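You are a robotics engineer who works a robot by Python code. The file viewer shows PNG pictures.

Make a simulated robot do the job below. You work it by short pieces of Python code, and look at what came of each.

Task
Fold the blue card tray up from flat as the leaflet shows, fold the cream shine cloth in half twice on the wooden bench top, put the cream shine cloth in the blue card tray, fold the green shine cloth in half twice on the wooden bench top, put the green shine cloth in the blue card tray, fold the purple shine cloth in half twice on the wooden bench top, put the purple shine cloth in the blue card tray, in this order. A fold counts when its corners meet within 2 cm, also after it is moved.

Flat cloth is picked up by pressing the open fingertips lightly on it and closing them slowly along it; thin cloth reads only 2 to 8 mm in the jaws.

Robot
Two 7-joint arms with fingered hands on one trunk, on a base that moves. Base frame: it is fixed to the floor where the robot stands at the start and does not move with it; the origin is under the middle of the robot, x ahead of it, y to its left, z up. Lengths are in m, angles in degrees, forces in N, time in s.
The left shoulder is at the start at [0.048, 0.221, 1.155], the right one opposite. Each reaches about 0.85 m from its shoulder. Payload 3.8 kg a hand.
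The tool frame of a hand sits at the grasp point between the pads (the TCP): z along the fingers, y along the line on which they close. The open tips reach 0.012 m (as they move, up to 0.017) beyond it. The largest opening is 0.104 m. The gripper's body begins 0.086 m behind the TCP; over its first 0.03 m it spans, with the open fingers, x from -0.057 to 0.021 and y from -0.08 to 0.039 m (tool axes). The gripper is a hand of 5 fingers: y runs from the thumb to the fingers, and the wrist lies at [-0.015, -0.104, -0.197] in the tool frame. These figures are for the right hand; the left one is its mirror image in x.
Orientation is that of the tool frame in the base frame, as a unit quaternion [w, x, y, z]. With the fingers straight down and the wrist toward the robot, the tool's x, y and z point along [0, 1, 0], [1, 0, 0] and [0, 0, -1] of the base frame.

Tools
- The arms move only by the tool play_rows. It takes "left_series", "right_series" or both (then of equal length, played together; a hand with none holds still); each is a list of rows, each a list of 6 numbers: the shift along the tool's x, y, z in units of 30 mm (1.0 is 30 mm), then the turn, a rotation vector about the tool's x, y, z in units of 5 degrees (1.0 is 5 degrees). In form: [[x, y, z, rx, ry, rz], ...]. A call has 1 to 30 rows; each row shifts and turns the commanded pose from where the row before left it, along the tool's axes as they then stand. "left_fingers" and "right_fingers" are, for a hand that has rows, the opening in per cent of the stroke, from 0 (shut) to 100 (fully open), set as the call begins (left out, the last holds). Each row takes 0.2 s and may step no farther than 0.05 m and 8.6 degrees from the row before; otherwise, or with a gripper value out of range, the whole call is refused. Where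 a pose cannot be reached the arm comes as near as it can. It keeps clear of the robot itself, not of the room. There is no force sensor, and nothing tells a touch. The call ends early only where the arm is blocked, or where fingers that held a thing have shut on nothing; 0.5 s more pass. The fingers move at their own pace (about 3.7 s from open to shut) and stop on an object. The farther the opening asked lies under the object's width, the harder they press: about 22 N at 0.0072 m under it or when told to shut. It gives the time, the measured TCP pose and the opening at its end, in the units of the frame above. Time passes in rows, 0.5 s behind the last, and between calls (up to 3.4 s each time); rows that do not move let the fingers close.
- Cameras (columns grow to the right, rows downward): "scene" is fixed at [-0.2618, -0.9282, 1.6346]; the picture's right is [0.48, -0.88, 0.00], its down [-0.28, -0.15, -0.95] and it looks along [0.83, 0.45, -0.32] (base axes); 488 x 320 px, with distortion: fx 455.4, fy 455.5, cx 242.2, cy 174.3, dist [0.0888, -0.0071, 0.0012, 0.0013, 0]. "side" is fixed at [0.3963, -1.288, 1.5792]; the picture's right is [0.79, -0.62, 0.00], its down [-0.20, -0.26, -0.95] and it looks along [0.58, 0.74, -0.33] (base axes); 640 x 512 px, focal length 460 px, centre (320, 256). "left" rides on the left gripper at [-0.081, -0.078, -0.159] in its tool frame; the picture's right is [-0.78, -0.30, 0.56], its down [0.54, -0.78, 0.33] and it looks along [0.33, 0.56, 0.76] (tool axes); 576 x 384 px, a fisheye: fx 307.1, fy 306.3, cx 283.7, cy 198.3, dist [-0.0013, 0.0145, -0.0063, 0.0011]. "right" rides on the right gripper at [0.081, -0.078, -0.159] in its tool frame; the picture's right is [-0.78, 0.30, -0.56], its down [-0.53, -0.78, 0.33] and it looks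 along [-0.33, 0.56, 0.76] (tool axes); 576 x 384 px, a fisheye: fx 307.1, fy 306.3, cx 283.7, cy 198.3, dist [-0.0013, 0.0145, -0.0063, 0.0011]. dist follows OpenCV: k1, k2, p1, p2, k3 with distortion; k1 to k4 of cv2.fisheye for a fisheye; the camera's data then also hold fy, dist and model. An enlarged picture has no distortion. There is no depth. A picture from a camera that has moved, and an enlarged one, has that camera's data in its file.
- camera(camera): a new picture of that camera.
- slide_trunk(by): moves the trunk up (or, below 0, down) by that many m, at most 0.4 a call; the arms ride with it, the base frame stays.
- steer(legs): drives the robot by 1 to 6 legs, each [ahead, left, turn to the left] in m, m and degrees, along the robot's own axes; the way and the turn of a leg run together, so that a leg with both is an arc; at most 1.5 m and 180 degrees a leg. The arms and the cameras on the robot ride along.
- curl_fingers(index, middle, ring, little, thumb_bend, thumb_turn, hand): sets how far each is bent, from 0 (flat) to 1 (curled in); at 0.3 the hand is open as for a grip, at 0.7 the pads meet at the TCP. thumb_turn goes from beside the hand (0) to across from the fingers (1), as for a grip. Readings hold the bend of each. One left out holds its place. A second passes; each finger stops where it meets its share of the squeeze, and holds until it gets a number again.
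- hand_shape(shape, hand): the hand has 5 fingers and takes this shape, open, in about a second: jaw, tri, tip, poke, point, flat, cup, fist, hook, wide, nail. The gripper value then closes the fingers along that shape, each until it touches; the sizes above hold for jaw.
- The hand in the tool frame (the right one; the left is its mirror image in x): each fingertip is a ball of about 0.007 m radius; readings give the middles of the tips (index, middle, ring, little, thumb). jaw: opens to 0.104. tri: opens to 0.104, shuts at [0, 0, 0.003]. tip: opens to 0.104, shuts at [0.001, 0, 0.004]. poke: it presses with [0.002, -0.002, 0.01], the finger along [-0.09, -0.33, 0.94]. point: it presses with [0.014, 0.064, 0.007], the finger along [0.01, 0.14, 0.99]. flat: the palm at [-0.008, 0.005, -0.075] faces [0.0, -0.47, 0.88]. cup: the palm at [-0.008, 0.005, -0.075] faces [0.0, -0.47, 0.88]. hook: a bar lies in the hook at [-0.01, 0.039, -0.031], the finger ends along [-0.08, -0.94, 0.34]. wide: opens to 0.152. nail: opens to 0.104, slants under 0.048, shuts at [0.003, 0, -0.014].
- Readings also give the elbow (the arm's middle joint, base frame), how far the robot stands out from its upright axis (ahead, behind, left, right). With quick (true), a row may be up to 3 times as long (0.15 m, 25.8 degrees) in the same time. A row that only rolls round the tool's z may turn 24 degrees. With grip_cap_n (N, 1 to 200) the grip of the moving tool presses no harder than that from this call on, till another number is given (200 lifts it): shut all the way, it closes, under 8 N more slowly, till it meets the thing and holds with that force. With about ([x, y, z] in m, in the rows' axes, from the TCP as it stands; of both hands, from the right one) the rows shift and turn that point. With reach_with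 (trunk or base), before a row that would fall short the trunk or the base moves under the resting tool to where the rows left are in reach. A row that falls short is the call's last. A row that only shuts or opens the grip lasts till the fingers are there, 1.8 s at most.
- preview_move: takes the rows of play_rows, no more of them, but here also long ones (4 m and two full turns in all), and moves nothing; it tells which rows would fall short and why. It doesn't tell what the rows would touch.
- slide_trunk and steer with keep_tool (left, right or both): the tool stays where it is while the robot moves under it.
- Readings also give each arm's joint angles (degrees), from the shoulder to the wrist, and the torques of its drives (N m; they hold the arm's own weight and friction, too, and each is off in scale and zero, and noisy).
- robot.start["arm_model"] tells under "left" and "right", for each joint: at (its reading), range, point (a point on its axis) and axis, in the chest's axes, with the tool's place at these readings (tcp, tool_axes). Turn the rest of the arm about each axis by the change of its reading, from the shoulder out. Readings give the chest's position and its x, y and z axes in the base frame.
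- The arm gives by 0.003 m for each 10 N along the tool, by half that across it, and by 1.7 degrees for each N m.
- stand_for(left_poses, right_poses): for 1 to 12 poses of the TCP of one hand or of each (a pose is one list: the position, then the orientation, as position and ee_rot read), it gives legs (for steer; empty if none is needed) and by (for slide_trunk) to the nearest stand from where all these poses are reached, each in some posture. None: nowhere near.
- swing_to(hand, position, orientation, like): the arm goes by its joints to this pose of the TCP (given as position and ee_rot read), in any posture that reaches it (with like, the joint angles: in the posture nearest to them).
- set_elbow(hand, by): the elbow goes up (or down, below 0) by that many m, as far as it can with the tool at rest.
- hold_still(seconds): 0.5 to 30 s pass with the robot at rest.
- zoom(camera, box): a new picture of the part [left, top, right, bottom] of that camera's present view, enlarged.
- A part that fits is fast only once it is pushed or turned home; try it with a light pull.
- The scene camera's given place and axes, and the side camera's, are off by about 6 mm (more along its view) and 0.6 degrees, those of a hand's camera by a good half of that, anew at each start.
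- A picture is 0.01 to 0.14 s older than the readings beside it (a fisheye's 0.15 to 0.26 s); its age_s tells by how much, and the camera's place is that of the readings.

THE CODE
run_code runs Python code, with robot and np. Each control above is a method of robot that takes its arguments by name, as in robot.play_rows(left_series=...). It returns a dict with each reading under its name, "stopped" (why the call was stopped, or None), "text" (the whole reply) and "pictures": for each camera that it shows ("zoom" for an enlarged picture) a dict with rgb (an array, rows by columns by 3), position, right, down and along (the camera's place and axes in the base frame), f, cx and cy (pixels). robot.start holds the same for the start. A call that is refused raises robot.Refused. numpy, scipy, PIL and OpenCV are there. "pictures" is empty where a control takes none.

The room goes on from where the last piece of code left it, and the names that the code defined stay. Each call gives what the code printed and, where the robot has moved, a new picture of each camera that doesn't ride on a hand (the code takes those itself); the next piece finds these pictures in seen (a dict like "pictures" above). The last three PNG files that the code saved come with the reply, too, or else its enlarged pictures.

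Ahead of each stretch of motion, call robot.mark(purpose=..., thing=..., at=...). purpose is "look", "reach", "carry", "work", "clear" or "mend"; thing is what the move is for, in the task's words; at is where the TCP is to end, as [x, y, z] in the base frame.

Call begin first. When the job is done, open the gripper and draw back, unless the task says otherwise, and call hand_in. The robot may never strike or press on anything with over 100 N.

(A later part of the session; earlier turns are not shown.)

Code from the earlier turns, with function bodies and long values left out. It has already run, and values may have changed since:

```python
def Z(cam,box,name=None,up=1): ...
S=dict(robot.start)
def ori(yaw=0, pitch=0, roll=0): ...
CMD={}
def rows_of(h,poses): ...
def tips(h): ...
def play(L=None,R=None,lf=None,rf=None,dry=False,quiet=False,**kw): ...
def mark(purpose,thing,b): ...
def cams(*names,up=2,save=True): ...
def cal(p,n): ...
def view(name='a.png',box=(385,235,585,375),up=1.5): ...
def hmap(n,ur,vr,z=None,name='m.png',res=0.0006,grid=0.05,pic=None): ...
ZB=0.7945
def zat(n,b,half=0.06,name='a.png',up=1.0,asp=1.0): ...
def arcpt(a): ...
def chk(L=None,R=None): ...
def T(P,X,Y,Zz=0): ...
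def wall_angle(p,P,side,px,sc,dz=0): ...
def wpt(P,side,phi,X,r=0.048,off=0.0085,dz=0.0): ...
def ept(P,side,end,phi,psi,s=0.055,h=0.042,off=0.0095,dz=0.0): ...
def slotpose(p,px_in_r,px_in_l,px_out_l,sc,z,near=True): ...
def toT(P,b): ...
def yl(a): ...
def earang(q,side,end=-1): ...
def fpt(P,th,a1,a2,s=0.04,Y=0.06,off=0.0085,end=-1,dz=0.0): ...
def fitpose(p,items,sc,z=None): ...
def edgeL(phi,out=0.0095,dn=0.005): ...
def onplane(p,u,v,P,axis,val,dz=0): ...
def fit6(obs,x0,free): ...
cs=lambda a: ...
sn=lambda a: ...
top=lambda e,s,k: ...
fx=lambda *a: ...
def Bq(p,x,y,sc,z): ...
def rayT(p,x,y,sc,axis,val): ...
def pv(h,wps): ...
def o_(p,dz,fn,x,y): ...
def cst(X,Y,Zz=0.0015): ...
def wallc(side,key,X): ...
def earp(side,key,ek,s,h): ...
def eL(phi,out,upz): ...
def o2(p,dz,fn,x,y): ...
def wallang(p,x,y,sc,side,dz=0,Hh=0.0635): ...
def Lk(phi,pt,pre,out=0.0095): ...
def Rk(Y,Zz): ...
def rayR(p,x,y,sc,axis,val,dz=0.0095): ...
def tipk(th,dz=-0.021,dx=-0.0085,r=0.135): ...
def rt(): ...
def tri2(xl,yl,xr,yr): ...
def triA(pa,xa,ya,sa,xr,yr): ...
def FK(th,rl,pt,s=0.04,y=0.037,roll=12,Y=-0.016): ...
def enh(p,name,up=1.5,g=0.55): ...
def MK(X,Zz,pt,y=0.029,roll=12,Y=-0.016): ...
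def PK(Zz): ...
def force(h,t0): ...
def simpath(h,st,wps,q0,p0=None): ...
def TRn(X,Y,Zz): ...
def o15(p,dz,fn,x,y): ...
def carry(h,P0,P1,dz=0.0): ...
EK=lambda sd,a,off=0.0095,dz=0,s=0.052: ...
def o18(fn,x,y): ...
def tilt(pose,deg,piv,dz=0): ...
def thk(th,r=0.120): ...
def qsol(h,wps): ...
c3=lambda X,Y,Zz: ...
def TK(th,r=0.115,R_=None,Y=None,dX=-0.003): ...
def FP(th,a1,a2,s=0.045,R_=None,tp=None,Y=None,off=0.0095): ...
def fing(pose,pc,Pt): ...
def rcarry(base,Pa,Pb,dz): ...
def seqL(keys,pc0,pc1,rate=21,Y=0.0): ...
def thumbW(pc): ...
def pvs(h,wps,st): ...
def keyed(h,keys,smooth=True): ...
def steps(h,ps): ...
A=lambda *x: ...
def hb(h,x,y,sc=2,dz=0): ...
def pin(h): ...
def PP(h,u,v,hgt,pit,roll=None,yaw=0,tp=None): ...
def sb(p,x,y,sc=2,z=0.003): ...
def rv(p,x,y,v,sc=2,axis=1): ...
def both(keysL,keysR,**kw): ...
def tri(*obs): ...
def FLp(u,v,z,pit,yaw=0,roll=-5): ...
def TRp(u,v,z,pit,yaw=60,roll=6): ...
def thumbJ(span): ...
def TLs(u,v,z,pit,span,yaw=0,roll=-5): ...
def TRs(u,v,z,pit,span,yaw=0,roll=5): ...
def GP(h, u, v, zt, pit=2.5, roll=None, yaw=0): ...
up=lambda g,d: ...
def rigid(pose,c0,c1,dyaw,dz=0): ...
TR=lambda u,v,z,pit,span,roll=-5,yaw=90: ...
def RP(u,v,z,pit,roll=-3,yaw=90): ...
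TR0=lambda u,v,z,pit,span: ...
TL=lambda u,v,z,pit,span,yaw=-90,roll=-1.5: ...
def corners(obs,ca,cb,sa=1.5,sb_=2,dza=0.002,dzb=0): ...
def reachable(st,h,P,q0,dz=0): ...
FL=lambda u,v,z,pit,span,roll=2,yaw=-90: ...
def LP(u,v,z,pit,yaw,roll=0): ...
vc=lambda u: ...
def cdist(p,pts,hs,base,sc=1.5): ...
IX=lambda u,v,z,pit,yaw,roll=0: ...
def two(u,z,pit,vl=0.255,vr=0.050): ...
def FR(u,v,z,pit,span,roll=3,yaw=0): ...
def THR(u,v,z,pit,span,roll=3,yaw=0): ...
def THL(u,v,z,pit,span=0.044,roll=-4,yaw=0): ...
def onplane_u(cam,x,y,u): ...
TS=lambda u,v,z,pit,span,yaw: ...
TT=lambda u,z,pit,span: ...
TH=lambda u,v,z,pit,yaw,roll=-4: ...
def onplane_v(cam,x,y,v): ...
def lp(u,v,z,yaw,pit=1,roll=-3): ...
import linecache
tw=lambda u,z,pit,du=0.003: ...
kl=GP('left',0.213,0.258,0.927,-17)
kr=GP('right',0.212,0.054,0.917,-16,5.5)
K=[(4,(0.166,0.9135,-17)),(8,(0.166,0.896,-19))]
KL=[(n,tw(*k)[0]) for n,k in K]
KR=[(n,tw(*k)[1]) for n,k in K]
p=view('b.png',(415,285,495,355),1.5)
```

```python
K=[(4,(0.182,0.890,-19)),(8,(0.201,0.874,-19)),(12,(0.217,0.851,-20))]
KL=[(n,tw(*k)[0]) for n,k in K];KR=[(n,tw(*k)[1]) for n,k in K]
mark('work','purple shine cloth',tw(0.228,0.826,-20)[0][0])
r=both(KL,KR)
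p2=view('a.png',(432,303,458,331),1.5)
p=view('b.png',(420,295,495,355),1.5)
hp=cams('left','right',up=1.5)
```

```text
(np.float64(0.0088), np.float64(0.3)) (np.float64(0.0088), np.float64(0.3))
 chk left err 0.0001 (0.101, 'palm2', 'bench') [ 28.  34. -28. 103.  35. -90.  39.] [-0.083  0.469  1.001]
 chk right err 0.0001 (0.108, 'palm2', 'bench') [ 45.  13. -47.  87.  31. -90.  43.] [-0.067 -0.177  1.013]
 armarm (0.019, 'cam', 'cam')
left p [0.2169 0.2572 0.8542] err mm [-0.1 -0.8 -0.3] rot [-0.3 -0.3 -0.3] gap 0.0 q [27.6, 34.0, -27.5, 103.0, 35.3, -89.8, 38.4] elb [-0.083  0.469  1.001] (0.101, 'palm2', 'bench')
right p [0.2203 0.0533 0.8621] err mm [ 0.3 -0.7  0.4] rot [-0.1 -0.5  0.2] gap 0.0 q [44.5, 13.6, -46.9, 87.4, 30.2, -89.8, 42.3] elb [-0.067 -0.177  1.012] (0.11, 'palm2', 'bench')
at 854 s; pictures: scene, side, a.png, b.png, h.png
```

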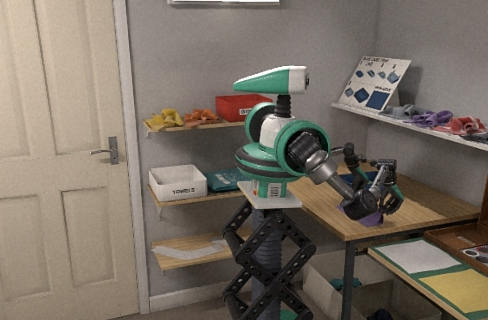

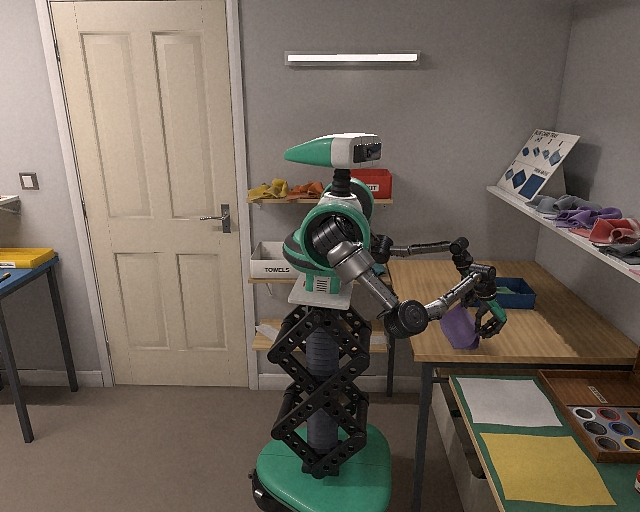

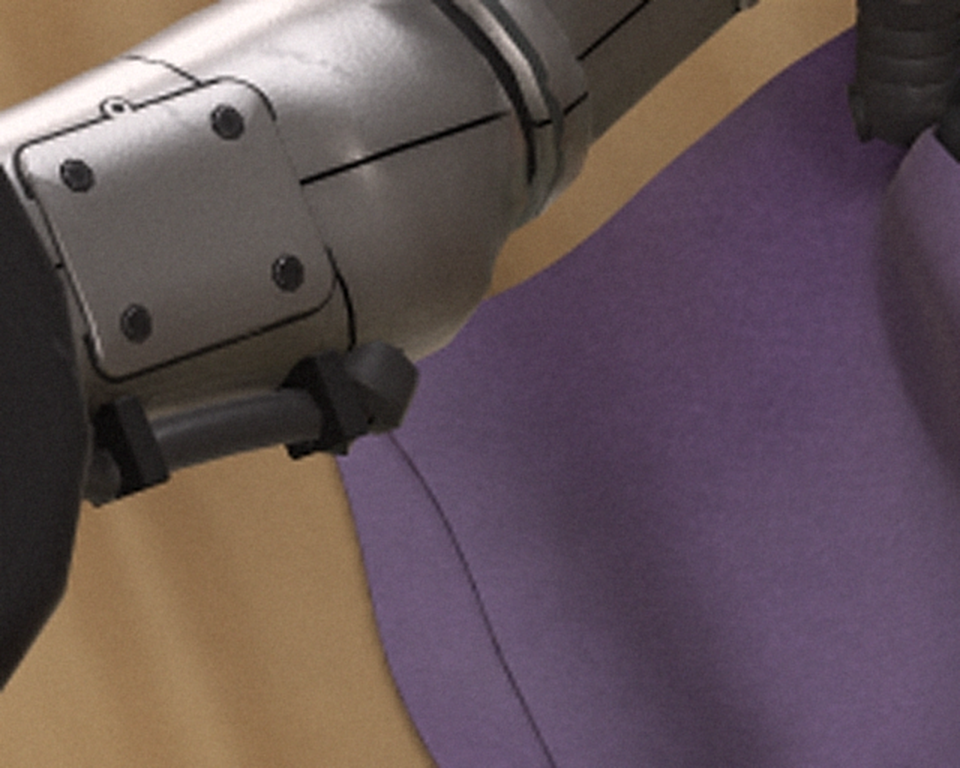

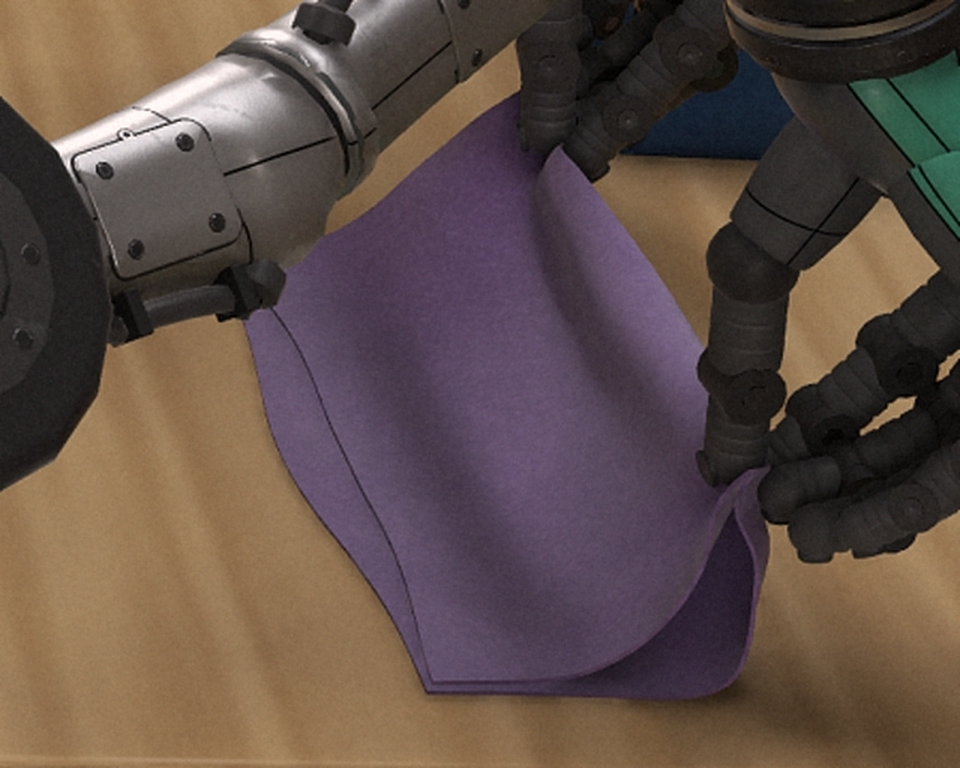

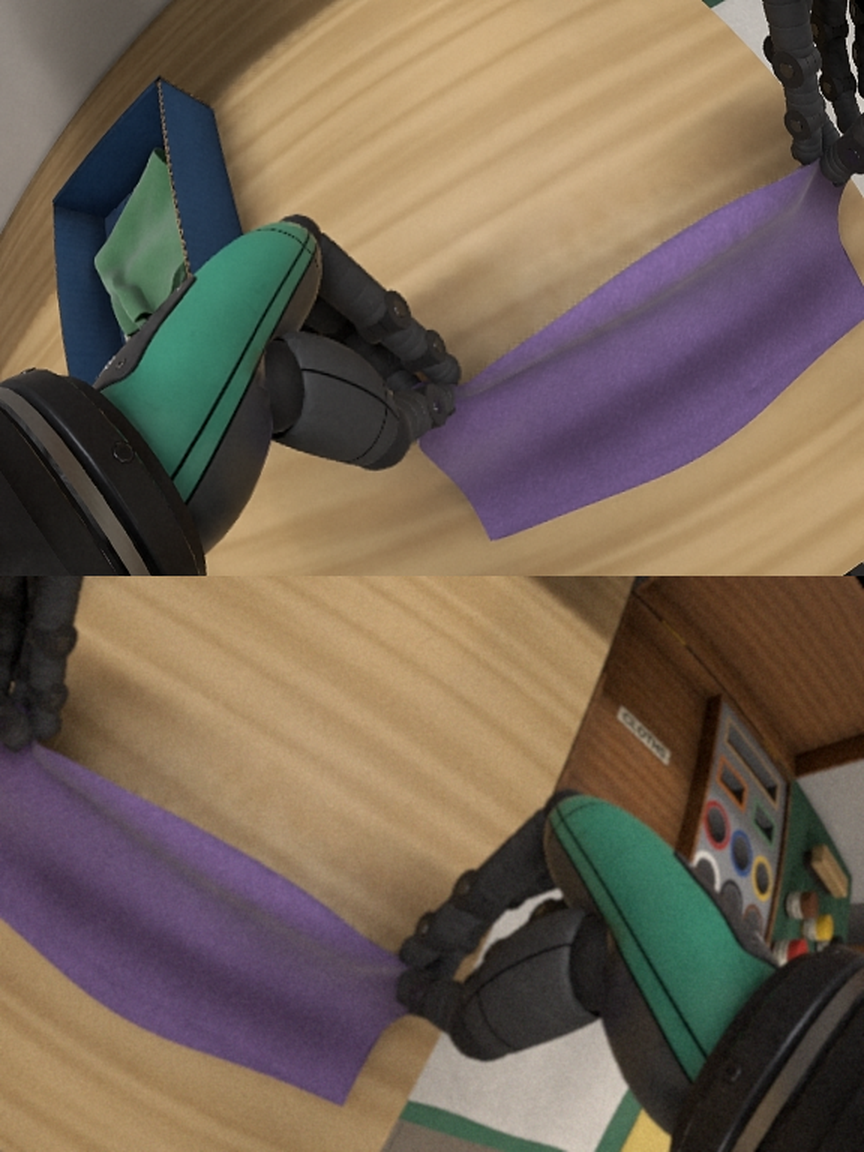

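```python
pl=zat('left',A(0.135,0.275,0.80),0.035,'a.png',1.3)
print(hb('left',494,540,1.5,0.002),sb(p,428,692,1.5,0.001),sb(p,432,681,1.5,0.004))
pc=cal(Z('scene',[335,195,395,235],'c.png',2),'scene')
```

```text
[0.1263 0.2843 0.7995] [0.1308 0.0412 0.7955] [0.1317 0.0416 0.7985]
at 854 s; pictures: a.png, c.png
```

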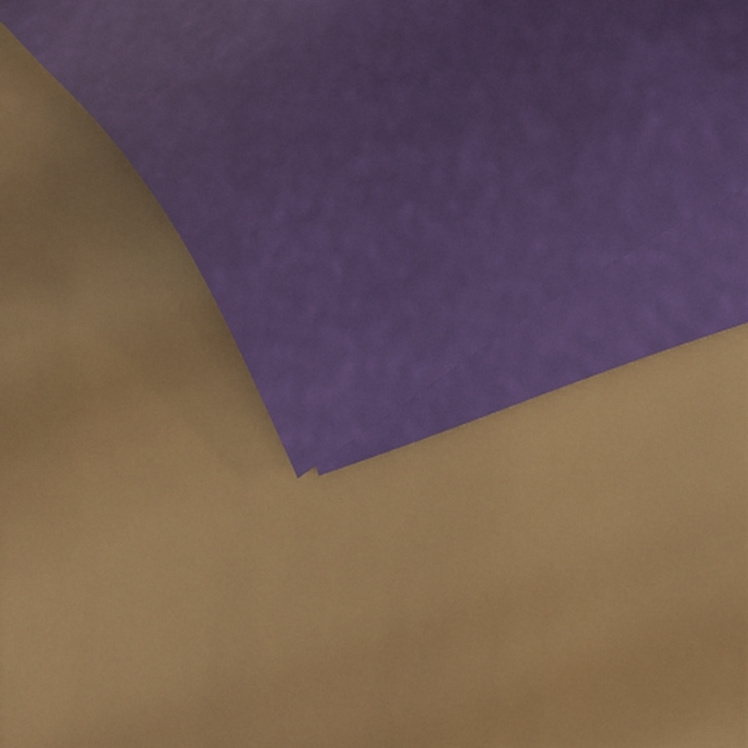

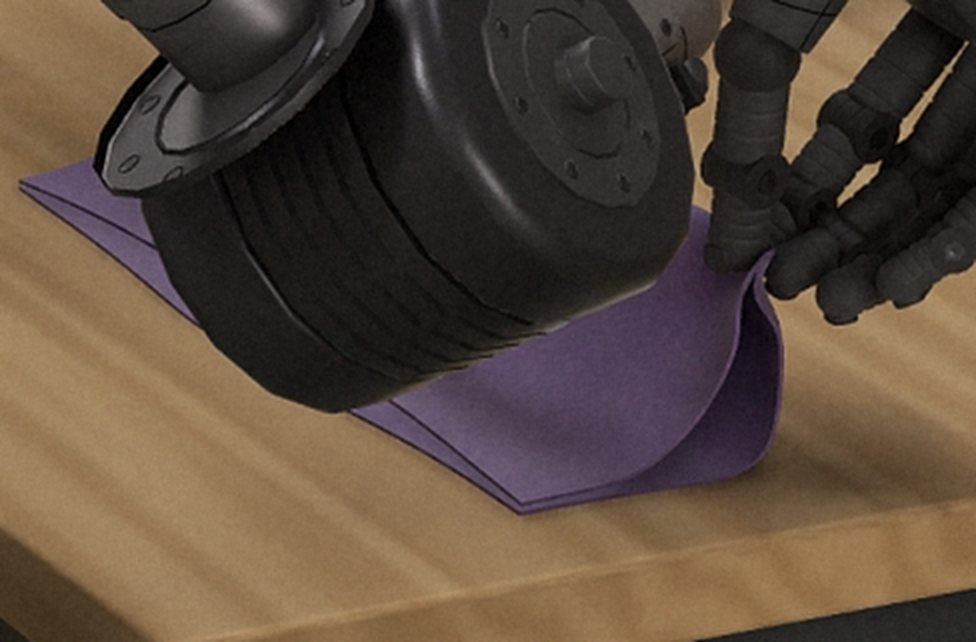

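```python
K=[(5,(0.230,0.826,-20))]
KL=[(n,tw(*k)[0]) for n,k in K];KR=[(n,tw(*k)[1]) for n,k in K]
r=both(KL,KR)
print(tips('left').round(4),tips('right').round(4))
p=view('a.png',(430,300,495,355),1.5)
K=[(2,(0.234,0.827,-18)),(6,(0.249,0.832,-6))]
KL=[(n,tw(*k)[0]) for n,k in K];KR=[(n,tw(*k)[1]) for n,k in K]
mark('clear','purple shine cloth',KL[-1][1][0])
r=both(KL,KR,lf=24,rf=30)
print(tips('left').round(4),tips('right').round(4))
p=view('b.png',(430,300,495,355),1.5)
hp=cams('left','right',up=1.5)
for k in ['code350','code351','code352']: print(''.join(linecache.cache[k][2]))
```

```text
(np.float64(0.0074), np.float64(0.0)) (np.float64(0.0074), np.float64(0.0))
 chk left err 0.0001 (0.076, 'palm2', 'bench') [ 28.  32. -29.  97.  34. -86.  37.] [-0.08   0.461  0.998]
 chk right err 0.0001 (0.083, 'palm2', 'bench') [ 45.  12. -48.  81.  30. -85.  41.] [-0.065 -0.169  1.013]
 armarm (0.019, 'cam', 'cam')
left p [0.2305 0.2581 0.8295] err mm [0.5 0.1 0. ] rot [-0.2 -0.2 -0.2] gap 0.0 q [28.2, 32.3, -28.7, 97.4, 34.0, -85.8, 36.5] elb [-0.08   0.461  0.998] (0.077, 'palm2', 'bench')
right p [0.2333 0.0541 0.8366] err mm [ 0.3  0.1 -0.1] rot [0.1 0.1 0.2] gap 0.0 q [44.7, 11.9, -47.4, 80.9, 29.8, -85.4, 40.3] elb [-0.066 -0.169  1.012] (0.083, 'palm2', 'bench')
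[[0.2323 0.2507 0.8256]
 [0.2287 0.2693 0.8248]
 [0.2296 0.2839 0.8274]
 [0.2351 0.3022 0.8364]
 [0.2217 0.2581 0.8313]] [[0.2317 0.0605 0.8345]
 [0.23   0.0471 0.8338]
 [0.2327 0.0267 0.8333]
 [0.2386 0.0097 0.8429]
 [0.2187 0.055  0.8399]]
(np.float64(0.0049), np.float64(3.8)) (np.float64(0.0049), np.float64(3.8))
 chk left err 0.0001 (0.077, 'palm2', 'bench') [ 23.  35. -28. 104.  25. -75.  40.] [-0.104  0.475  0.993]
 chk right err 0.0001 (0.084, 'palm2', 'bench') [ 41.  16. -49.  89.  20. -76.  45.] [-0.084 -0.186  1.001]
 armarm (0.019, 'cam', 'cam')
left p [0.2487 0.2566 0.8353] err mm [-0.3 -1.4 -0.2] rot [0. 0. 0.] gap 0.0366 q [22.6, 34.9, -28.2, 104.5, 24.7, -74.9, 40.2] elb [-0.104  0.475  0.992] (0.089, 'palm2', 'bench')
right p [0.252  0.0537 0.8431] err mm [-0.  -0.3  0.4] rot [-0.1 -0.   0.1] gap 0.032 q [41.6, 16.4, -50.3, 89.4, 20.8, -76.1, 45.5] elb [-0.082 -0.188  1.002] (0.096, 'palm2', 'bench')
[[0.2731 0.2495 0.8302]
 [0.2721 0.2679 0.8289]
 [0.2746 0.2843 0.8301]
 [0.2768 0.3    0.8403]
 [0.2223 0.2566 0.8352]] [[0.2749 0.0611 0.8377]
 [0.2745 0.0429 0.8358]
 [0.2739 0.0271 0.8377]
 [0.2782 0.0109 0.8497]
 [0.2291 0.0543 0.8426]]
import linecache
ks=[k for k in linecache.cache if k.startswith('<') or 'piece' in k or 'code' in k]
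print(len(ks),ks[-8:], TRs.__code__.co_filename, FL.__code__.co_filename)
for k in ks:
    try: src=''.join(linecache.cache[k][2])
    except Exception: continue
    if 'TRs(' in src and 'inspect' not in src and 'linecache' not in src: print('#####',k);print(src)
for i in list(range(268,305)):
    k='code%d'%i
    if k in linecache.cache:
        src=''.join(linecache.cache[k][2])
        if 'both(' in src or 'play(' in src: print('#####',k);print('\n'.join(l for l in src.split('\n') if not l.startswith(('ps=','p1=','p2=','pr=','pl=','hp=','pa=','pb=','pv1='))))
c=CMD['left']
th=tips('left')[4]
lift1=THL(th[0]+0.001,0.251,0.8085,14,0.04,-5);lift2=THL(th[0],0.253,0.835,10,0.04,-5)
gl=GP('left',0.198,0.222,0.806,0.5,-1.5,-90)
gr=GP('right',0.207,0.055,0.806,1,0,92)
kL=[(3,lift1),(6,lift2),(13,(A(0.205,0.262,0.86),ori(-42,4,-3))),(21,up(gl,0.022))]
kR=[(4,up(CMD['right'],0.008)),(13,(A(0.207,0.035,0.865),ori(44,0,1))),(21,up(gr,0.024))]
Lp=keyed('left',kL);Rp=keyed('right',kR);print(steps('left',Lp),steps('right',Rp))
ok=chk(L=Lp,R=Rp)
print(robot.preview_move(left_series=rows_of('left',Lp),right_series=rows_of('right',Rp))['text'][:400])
at 858 s; pictures: scene, side, a.png, b.png, h.png
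```

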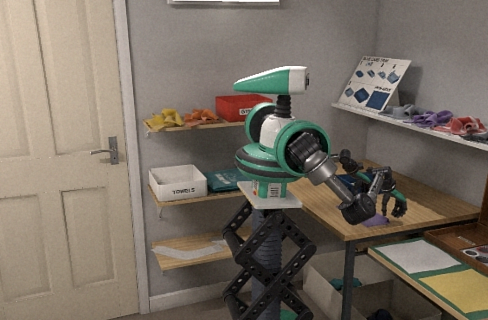

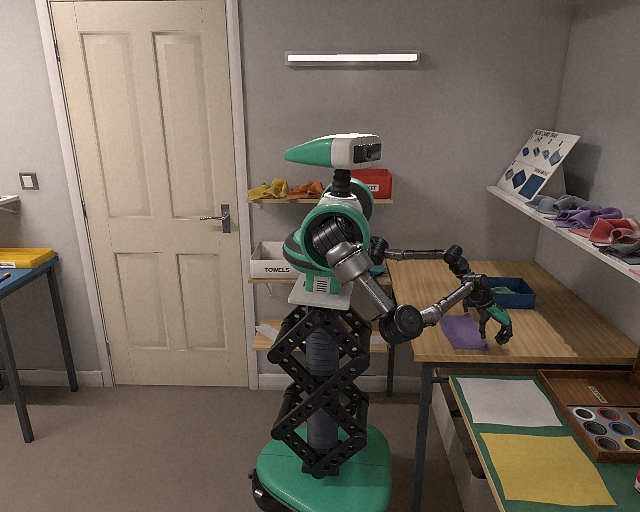

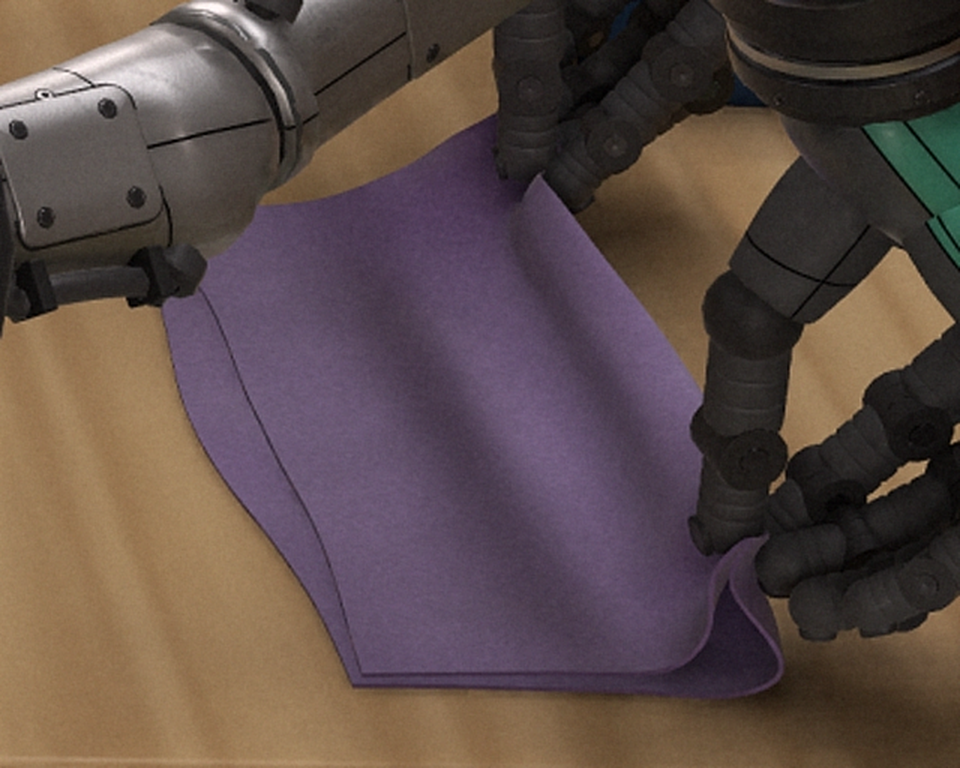

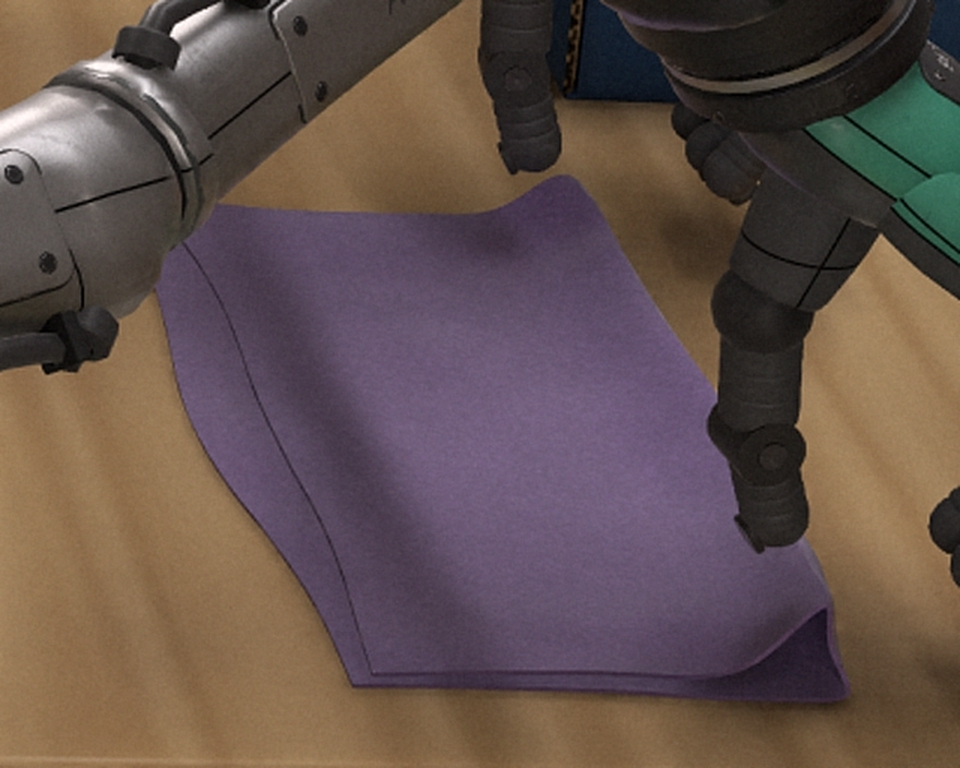

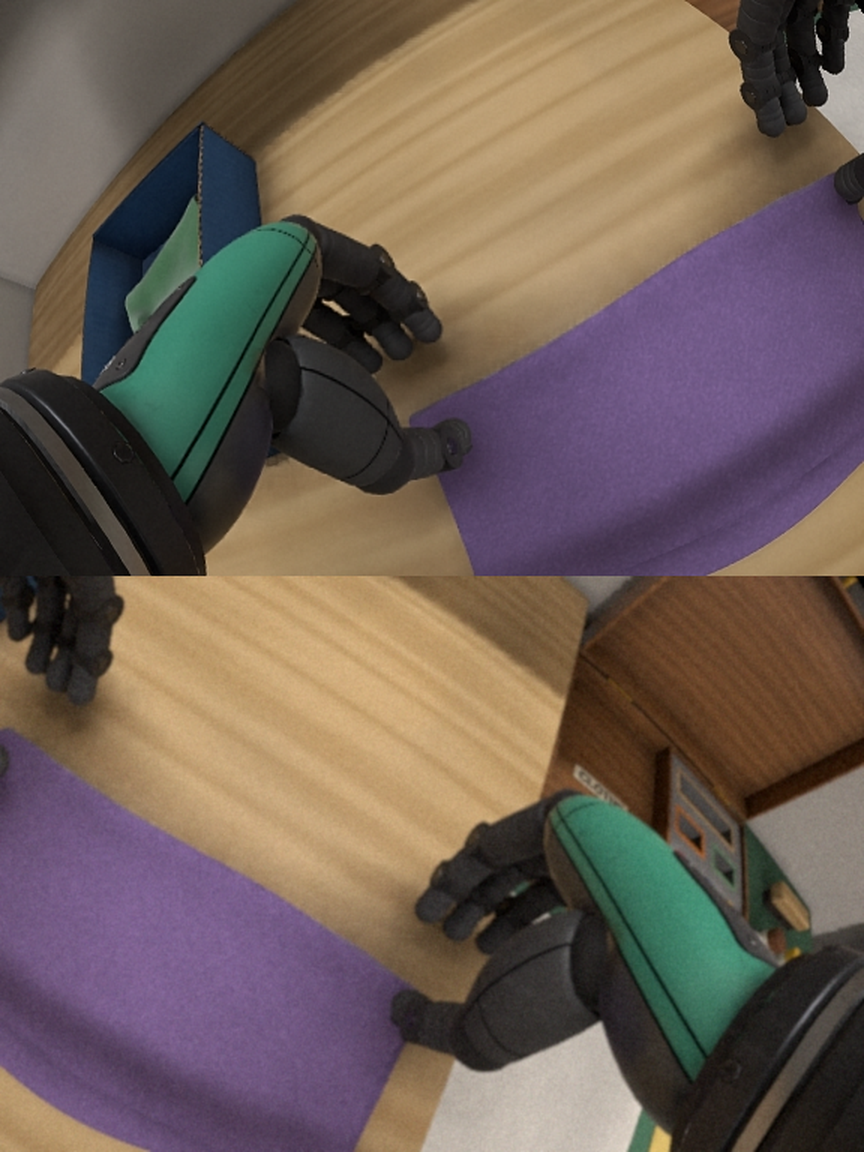

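```python
print('crest R',onplane_v(p,828/1.5,606/1.5,0.04),'foot R',sb(p,848,695,1.5,0.001),'crest L',onplane_v(p,568/1.5,176/1.5,0.285))
hmap('left',(0.10,0.30),(0.0,0.32),ZB+0.016,'m2.png',0.0004,0.02)
hmap('right',(0.10,0.30),(0.0,0.32),ZB+0.022,'m3.png',0.0004,0.02)
print(S['left_fingertips'][4],S['right_fingertips'][4])
```

```text
crest R [0.2385 0.04   0.8193] foot R [0.2459 0.0404 0.7955] crest L [0.2434 0.285  0.8113]
[0.0002, -0.0262, 0.0029] [0.0003, -0.0227, 0.0029]
at 858 s; pictures: m2.png, m3.png
```

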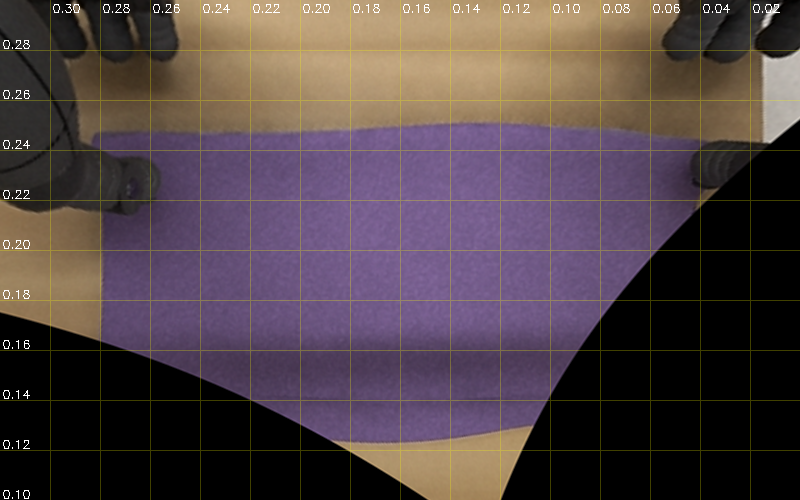

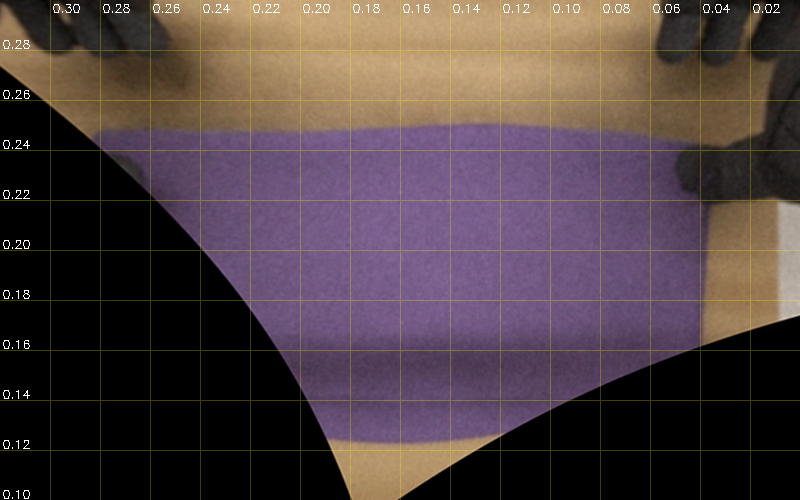

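```python
kL=[(4,THL(0.239,0.269,0.826,4,0.0524,-5.5)),(9,THL(0.244,0.270,0.8055,9,0.0524,-5.5)),(11,THL(0.244,0.270,0.8055,9,0.0524,-5.5))]
kR=[(4,TRs(0.2365,0.051,0.836,4,0.0434,0,5.5)),(9,TRs(0.243,0.051,0.8125,9,0.0434,0,5.5)),(11,TRs(0.243,0.051,0.8125,9,0.0434,0,5.5))]
mark('work','purple shine cloth',kL[-1][1][0])
r=both(kL,kR)
print(tips('left').round(4),tips('right').round(4))
p=view('b.png',(430,300,500,355),1.5)
hp=cams('left','right',up=1.5)
```

```text
(np.float64(0.0061), np.float64(3.0)) (np.float64(0.0063), np.float64(3.0))
 chk left err 0.0 (0.065, 'palm2', 'bench') [ 14.  36. -27. 105.  11. -56.  45.] [-0.139  0.485  0.983]
 chk right err 0.0 (0.072, 'palm2', 'bench') [ 35.  20. -53.  92.   5. -61.  53.] [-0.114 -0.203  0.985]
 armarm (0.023, 'cam', 'cam')
left p [0.2685 0.2688 0.814 ] err mm [-0.9 -0.9  1.8] rot [-0.1  0.1 -0.1] gap 0.038 q [14.3, 36.9, -28.0, 105.0, 11.0, -56.1, 45.4] elb [-0.137  0.487  0.986] (0.068, 'palm2', 'bench')
right p [0.2652 0.0509 0.8222] err mm [0.1 0.1 3.7] rot [ 0.  -0.2  0.1] gap 0.031 q [34.6, 19.8, -52.8, 92.7, 4.7, -61.0, 52.6] elb [-0.114 -0.202  0.985] (0.075, 'palm2', 'bench')
[[0.2934 0.2616 0.8154]
 [0.2929 0.2801 0.8139]
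 [0.295  0.2965 0.8156]
 [0.2945 0.3121 0.826 ]
 [0.2431 0.2688 0.8071]] [[0.2887 0.0582 0.8231]
 [0.2889 0.04   0.821 ]
 [0.2878 0.0243 0.8227]
 [0.2888 0.008  0.8354]
 [0.2417 0.0509 0.8158]]
at 860 s; pictures: scene, side, b.png, h.png
```

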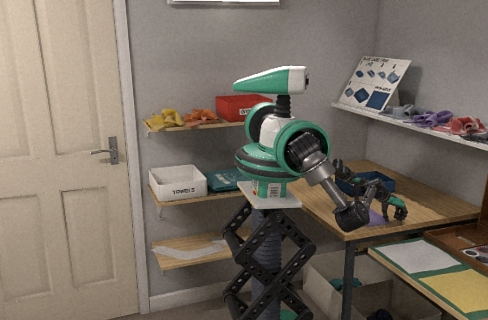

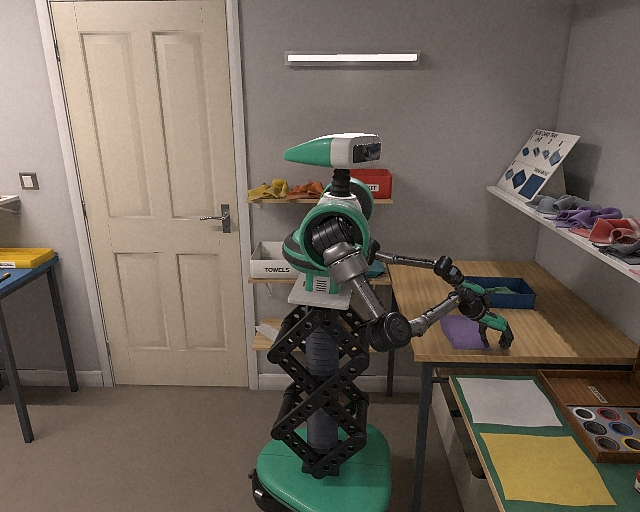

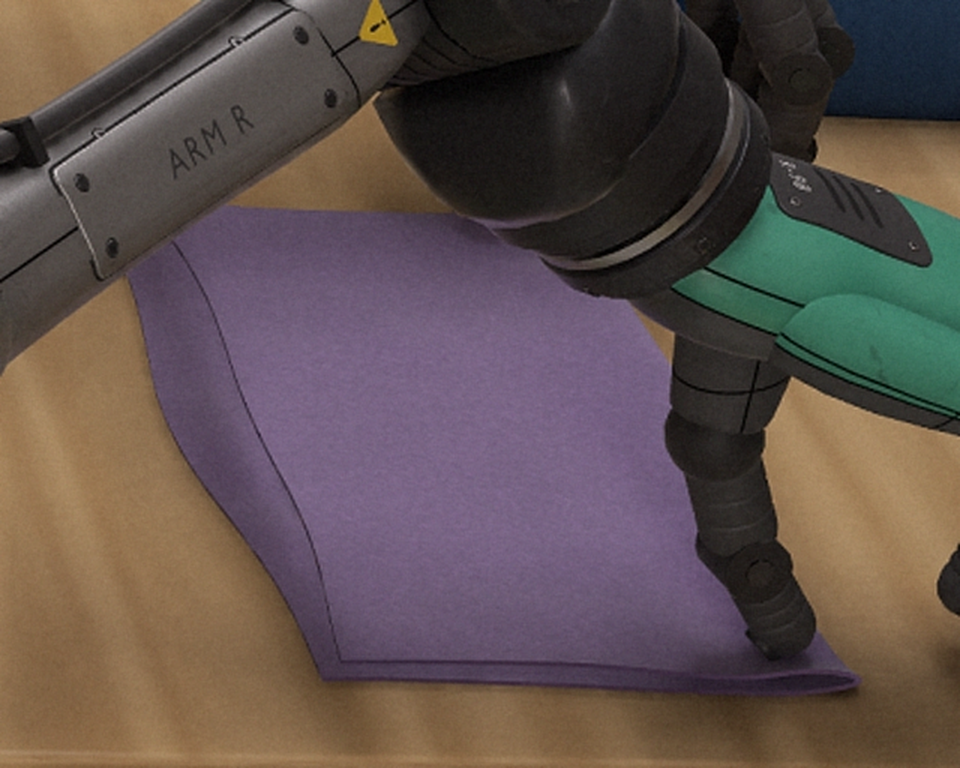

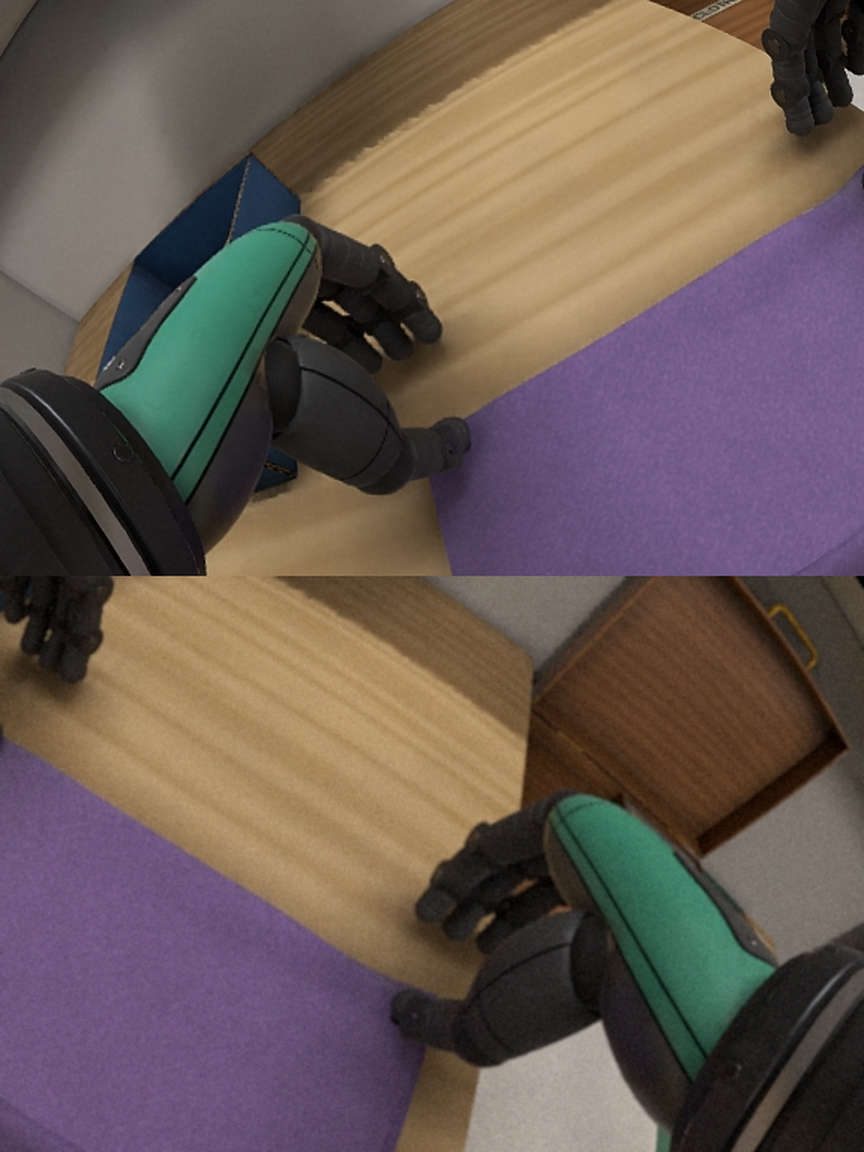

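```python
print(sb(p,342,661,1.5,0.0045),sb(p,324,680,1.5,0.002))
gl=GP('left',0.183,0.234,0.806,0.5,-1.5,-90)
gr=GP('right',0.185,0.067,0.806,1,0,92)
kL=[(4,up(CMD['left'],0.026)),(12,(A(0.215,0.268,0.862),ori(-42,4,-3))),(20,up(gl,0.022))]
kR=[(4,up(CMD['right'],0.026)),(12,(A(0.215,0.040,0.868),ori(44,2,1))),(20,up(gr,0.024))]
Lp=keyed('left',kL);Rp=keyed('right',kR);print(steps('left',Lp),steps('right',Rp))
ok=chk(L=Lp,R=Rp)
t=robot.preview_move(left_series=rows_of('left',Lp),right_series=rows_of('right',Rp))['text'];print(t[:100])
if ok and t.startswith('every'):
    mark('reach','purple shine cloth',gl[0])
    play(L=Lp,R=Rp,lf=24,rf=19)
    print(tips('left').round(4),tips('right').round(4))
    hmap('right',(0.09,0.30),(-0.02,0.32),ZB+0.0115,'m3.png',0.0004,0.02)
    hmap('left',(0.09,0.30),(-0.02,0.32),ZB+0.005,'m2.png',0.0004,0.02)
    p=view('a.png',(430,300,505,360),1.5)
```

```text
[0.1361 0.0441 0.799 ] [0.1309 0.0394 0.7965]
(np.float64(0.0096), np.float64(7.5)) (np.float64(0.0091), np.float64(7.5))
 chk left err 0.0001 (0.064, 'elb', 'upper') [ 35.  47. -42.  94.  86. -70. -59.] [-0.075  0.515  1.046]
 chk right err 0.0001 (0.077, 'palm2', 'bench') [ 52.  26. -61.  81.  84. -69. -58.] [-0.062 -0.234  1.048]
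 armarm (0.034, 'cam', 'cam')
every row is in reach
left fingertips at the last pose, as now bent (base frame): [[1.72, -0.42, 0.8
left p [0.1829 0.2329 0.8316] err mm [-0.1 -1.1  0.1] rot [ 0.1 -0.3  0. ] gap 0.0389 q [33.7, 46.3, -41.0, 94.7, 85.1, -70.3, -58.9] elb [-0.077  0.514  1.042] (0.087, 'palm2', 'bench')
right p [0.1847 0.0662 0.8405] err mm [-0.3 -0.8 -0.2] rot [-0.3  0.   0.1] gap 0.0195 q [51.8, 25.7, -60.2, 82.1, 83.1, -69.2, -57.4] elb [-0.063 -0.234  1.045] (0.097, 'palm2', 'bench')
[[0.1759 0.2081 0.8287]
 [0.1944 0.2089 0.8287]
 [0.2107 0.2065 0.8314]
 [0.2255 0.2055 0.8429]
 [0.1828 0.2588 0.8293]] [[0.1781 0.0827 0.8371]
 [0.1943 0.0835 0.8369]
 [0.2111 0.084  0.8409]
 [0.2265 0.0868 0.8532]
 [0.1851 0.0481 0.8375]]
at 865 s; pictures: scene, side, m3.png, m2.png, a.png
```

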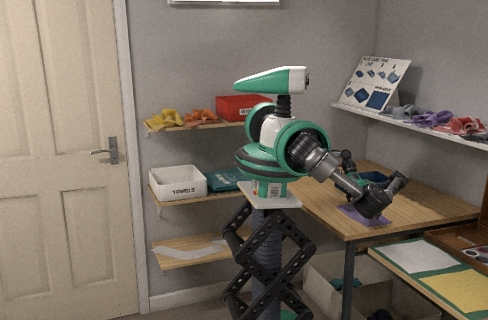

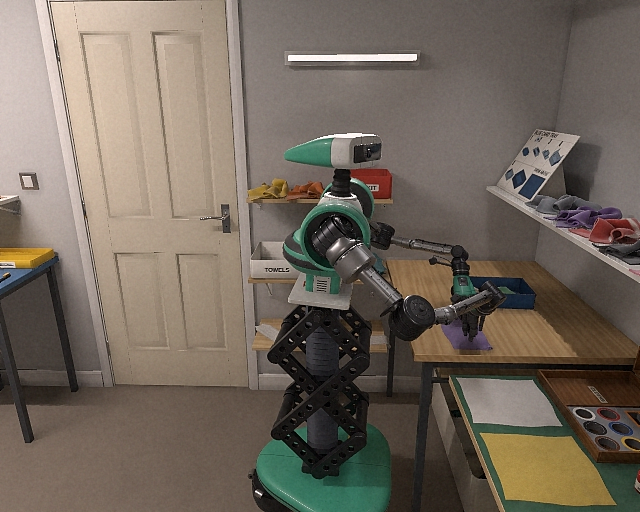

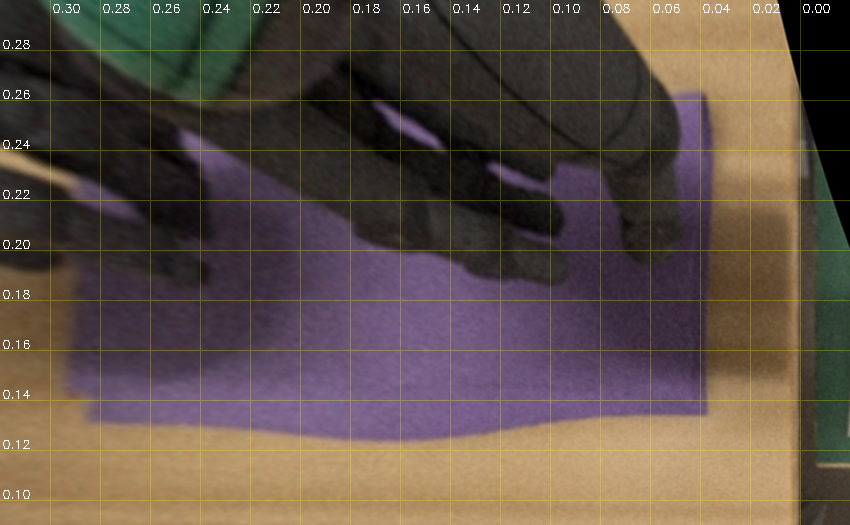

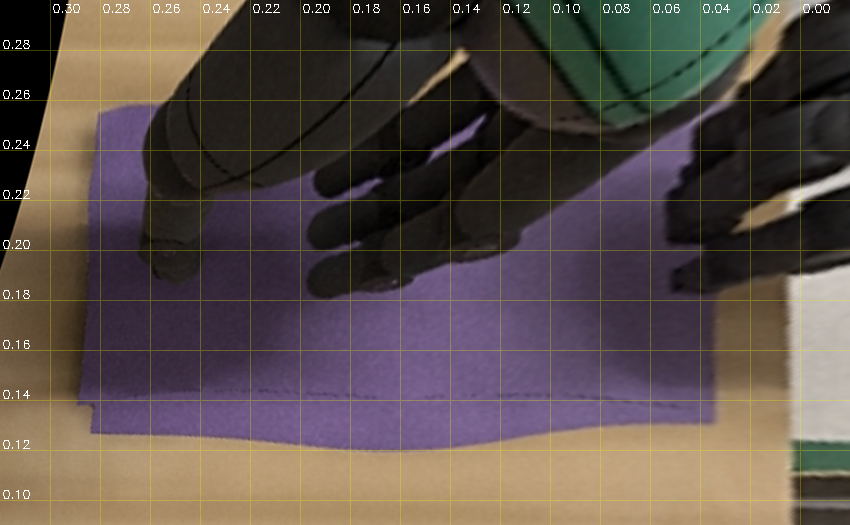

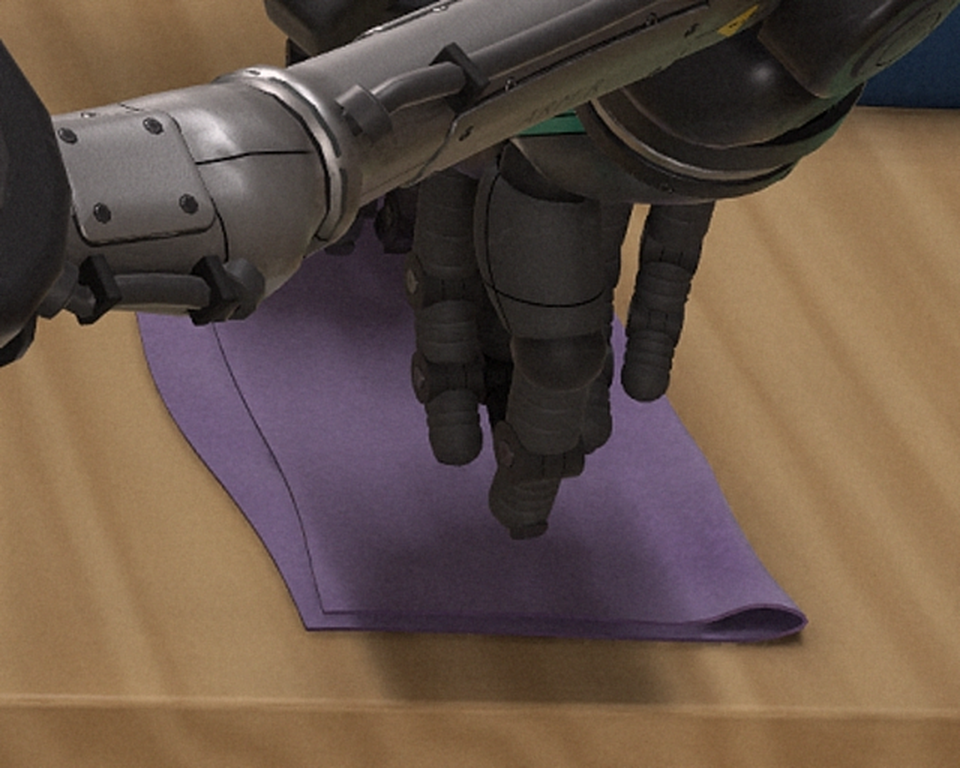

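```python
pl=zat('left',A(0.19,0.28,0.80),0.075,'a.png',1.5)
p1=zat('left',A(0.135,0.28,0.80),0.025,'b.png',1.2)
```

```text
at 865 s; pictures: a.png, b.png
```

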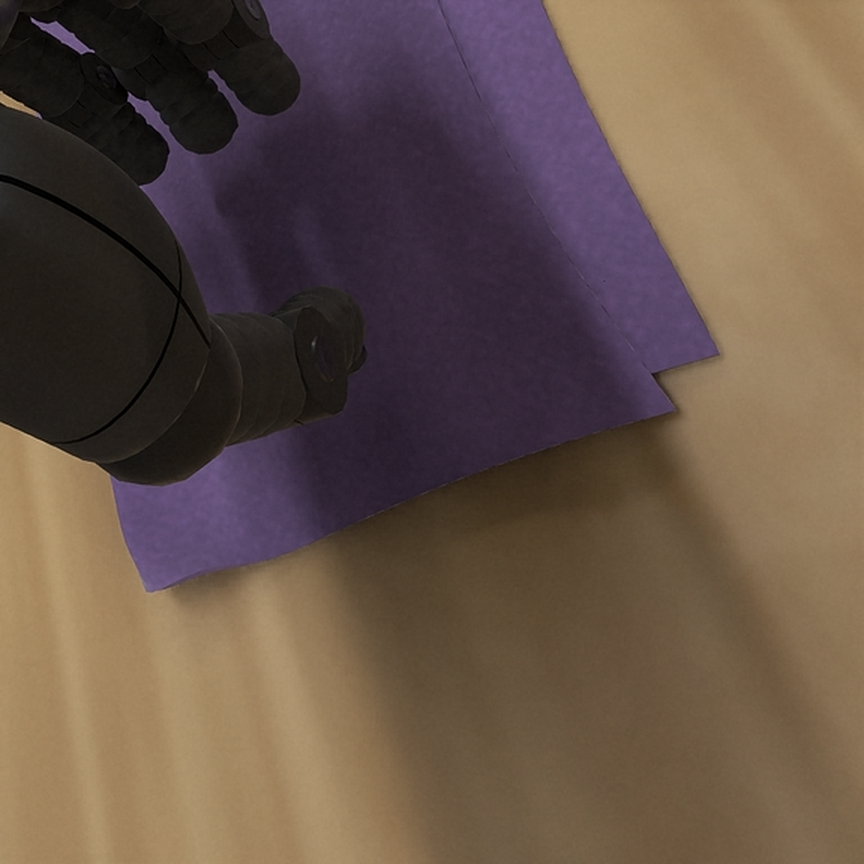

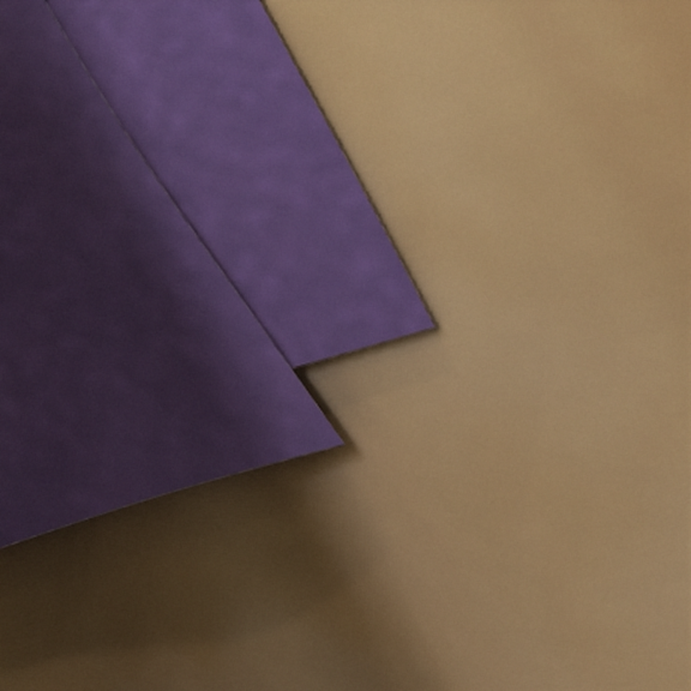

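```python
g0=GP('left',0.248,0.243,0.8105,0.5,0,-90);g1=GP('left',0.2365,0.241,0.8105,0.5,0,-90)
mark('mend','purple shine cloth',g1[0])
r=both([(5,up(g0,0.013)),(8,g0),(12,g1)],None)
print(tips('left').round(4))
hmap('left',(0.09,0.30),(0.1,0.32),ZB+0.005,'m2.png',0.0003,0.01)
p=view('a.png',(430,300,505,360),1.5)
```

```text
(np.float64(0.0174), np.float64(0.4))
 chk left err 0.0001 (0.07, 'palm2', 'bench') [ 40.  39. -42.  79.  85. -72. -68.] [-0.047  0.483  1.039]
 armarm (0.081, 'palm2', 'palm2')
left p [0.2364 0.2405 0.814 ] err mm [-0.1 -0.5  0. ] rot [-0.   0.2 -0.1] gap 0.0373 q [39.8, 38.8, -41.5, 78.8, 84.7, -72.2, -67.9] elb [-0.048  0.481  1.037] (0.069, 'palm2', 'bench')
[[0.2295 0.2157 0.8111]
 [0.248  0.2165 0.8114]
 [0.2646 0.2148 0.8145]
 [0.2797 0.2131 0.8263]
 [0.2365 0.2664 0.8117]]
at 867 s; pictures: scene, side, m2.png, a.png
```

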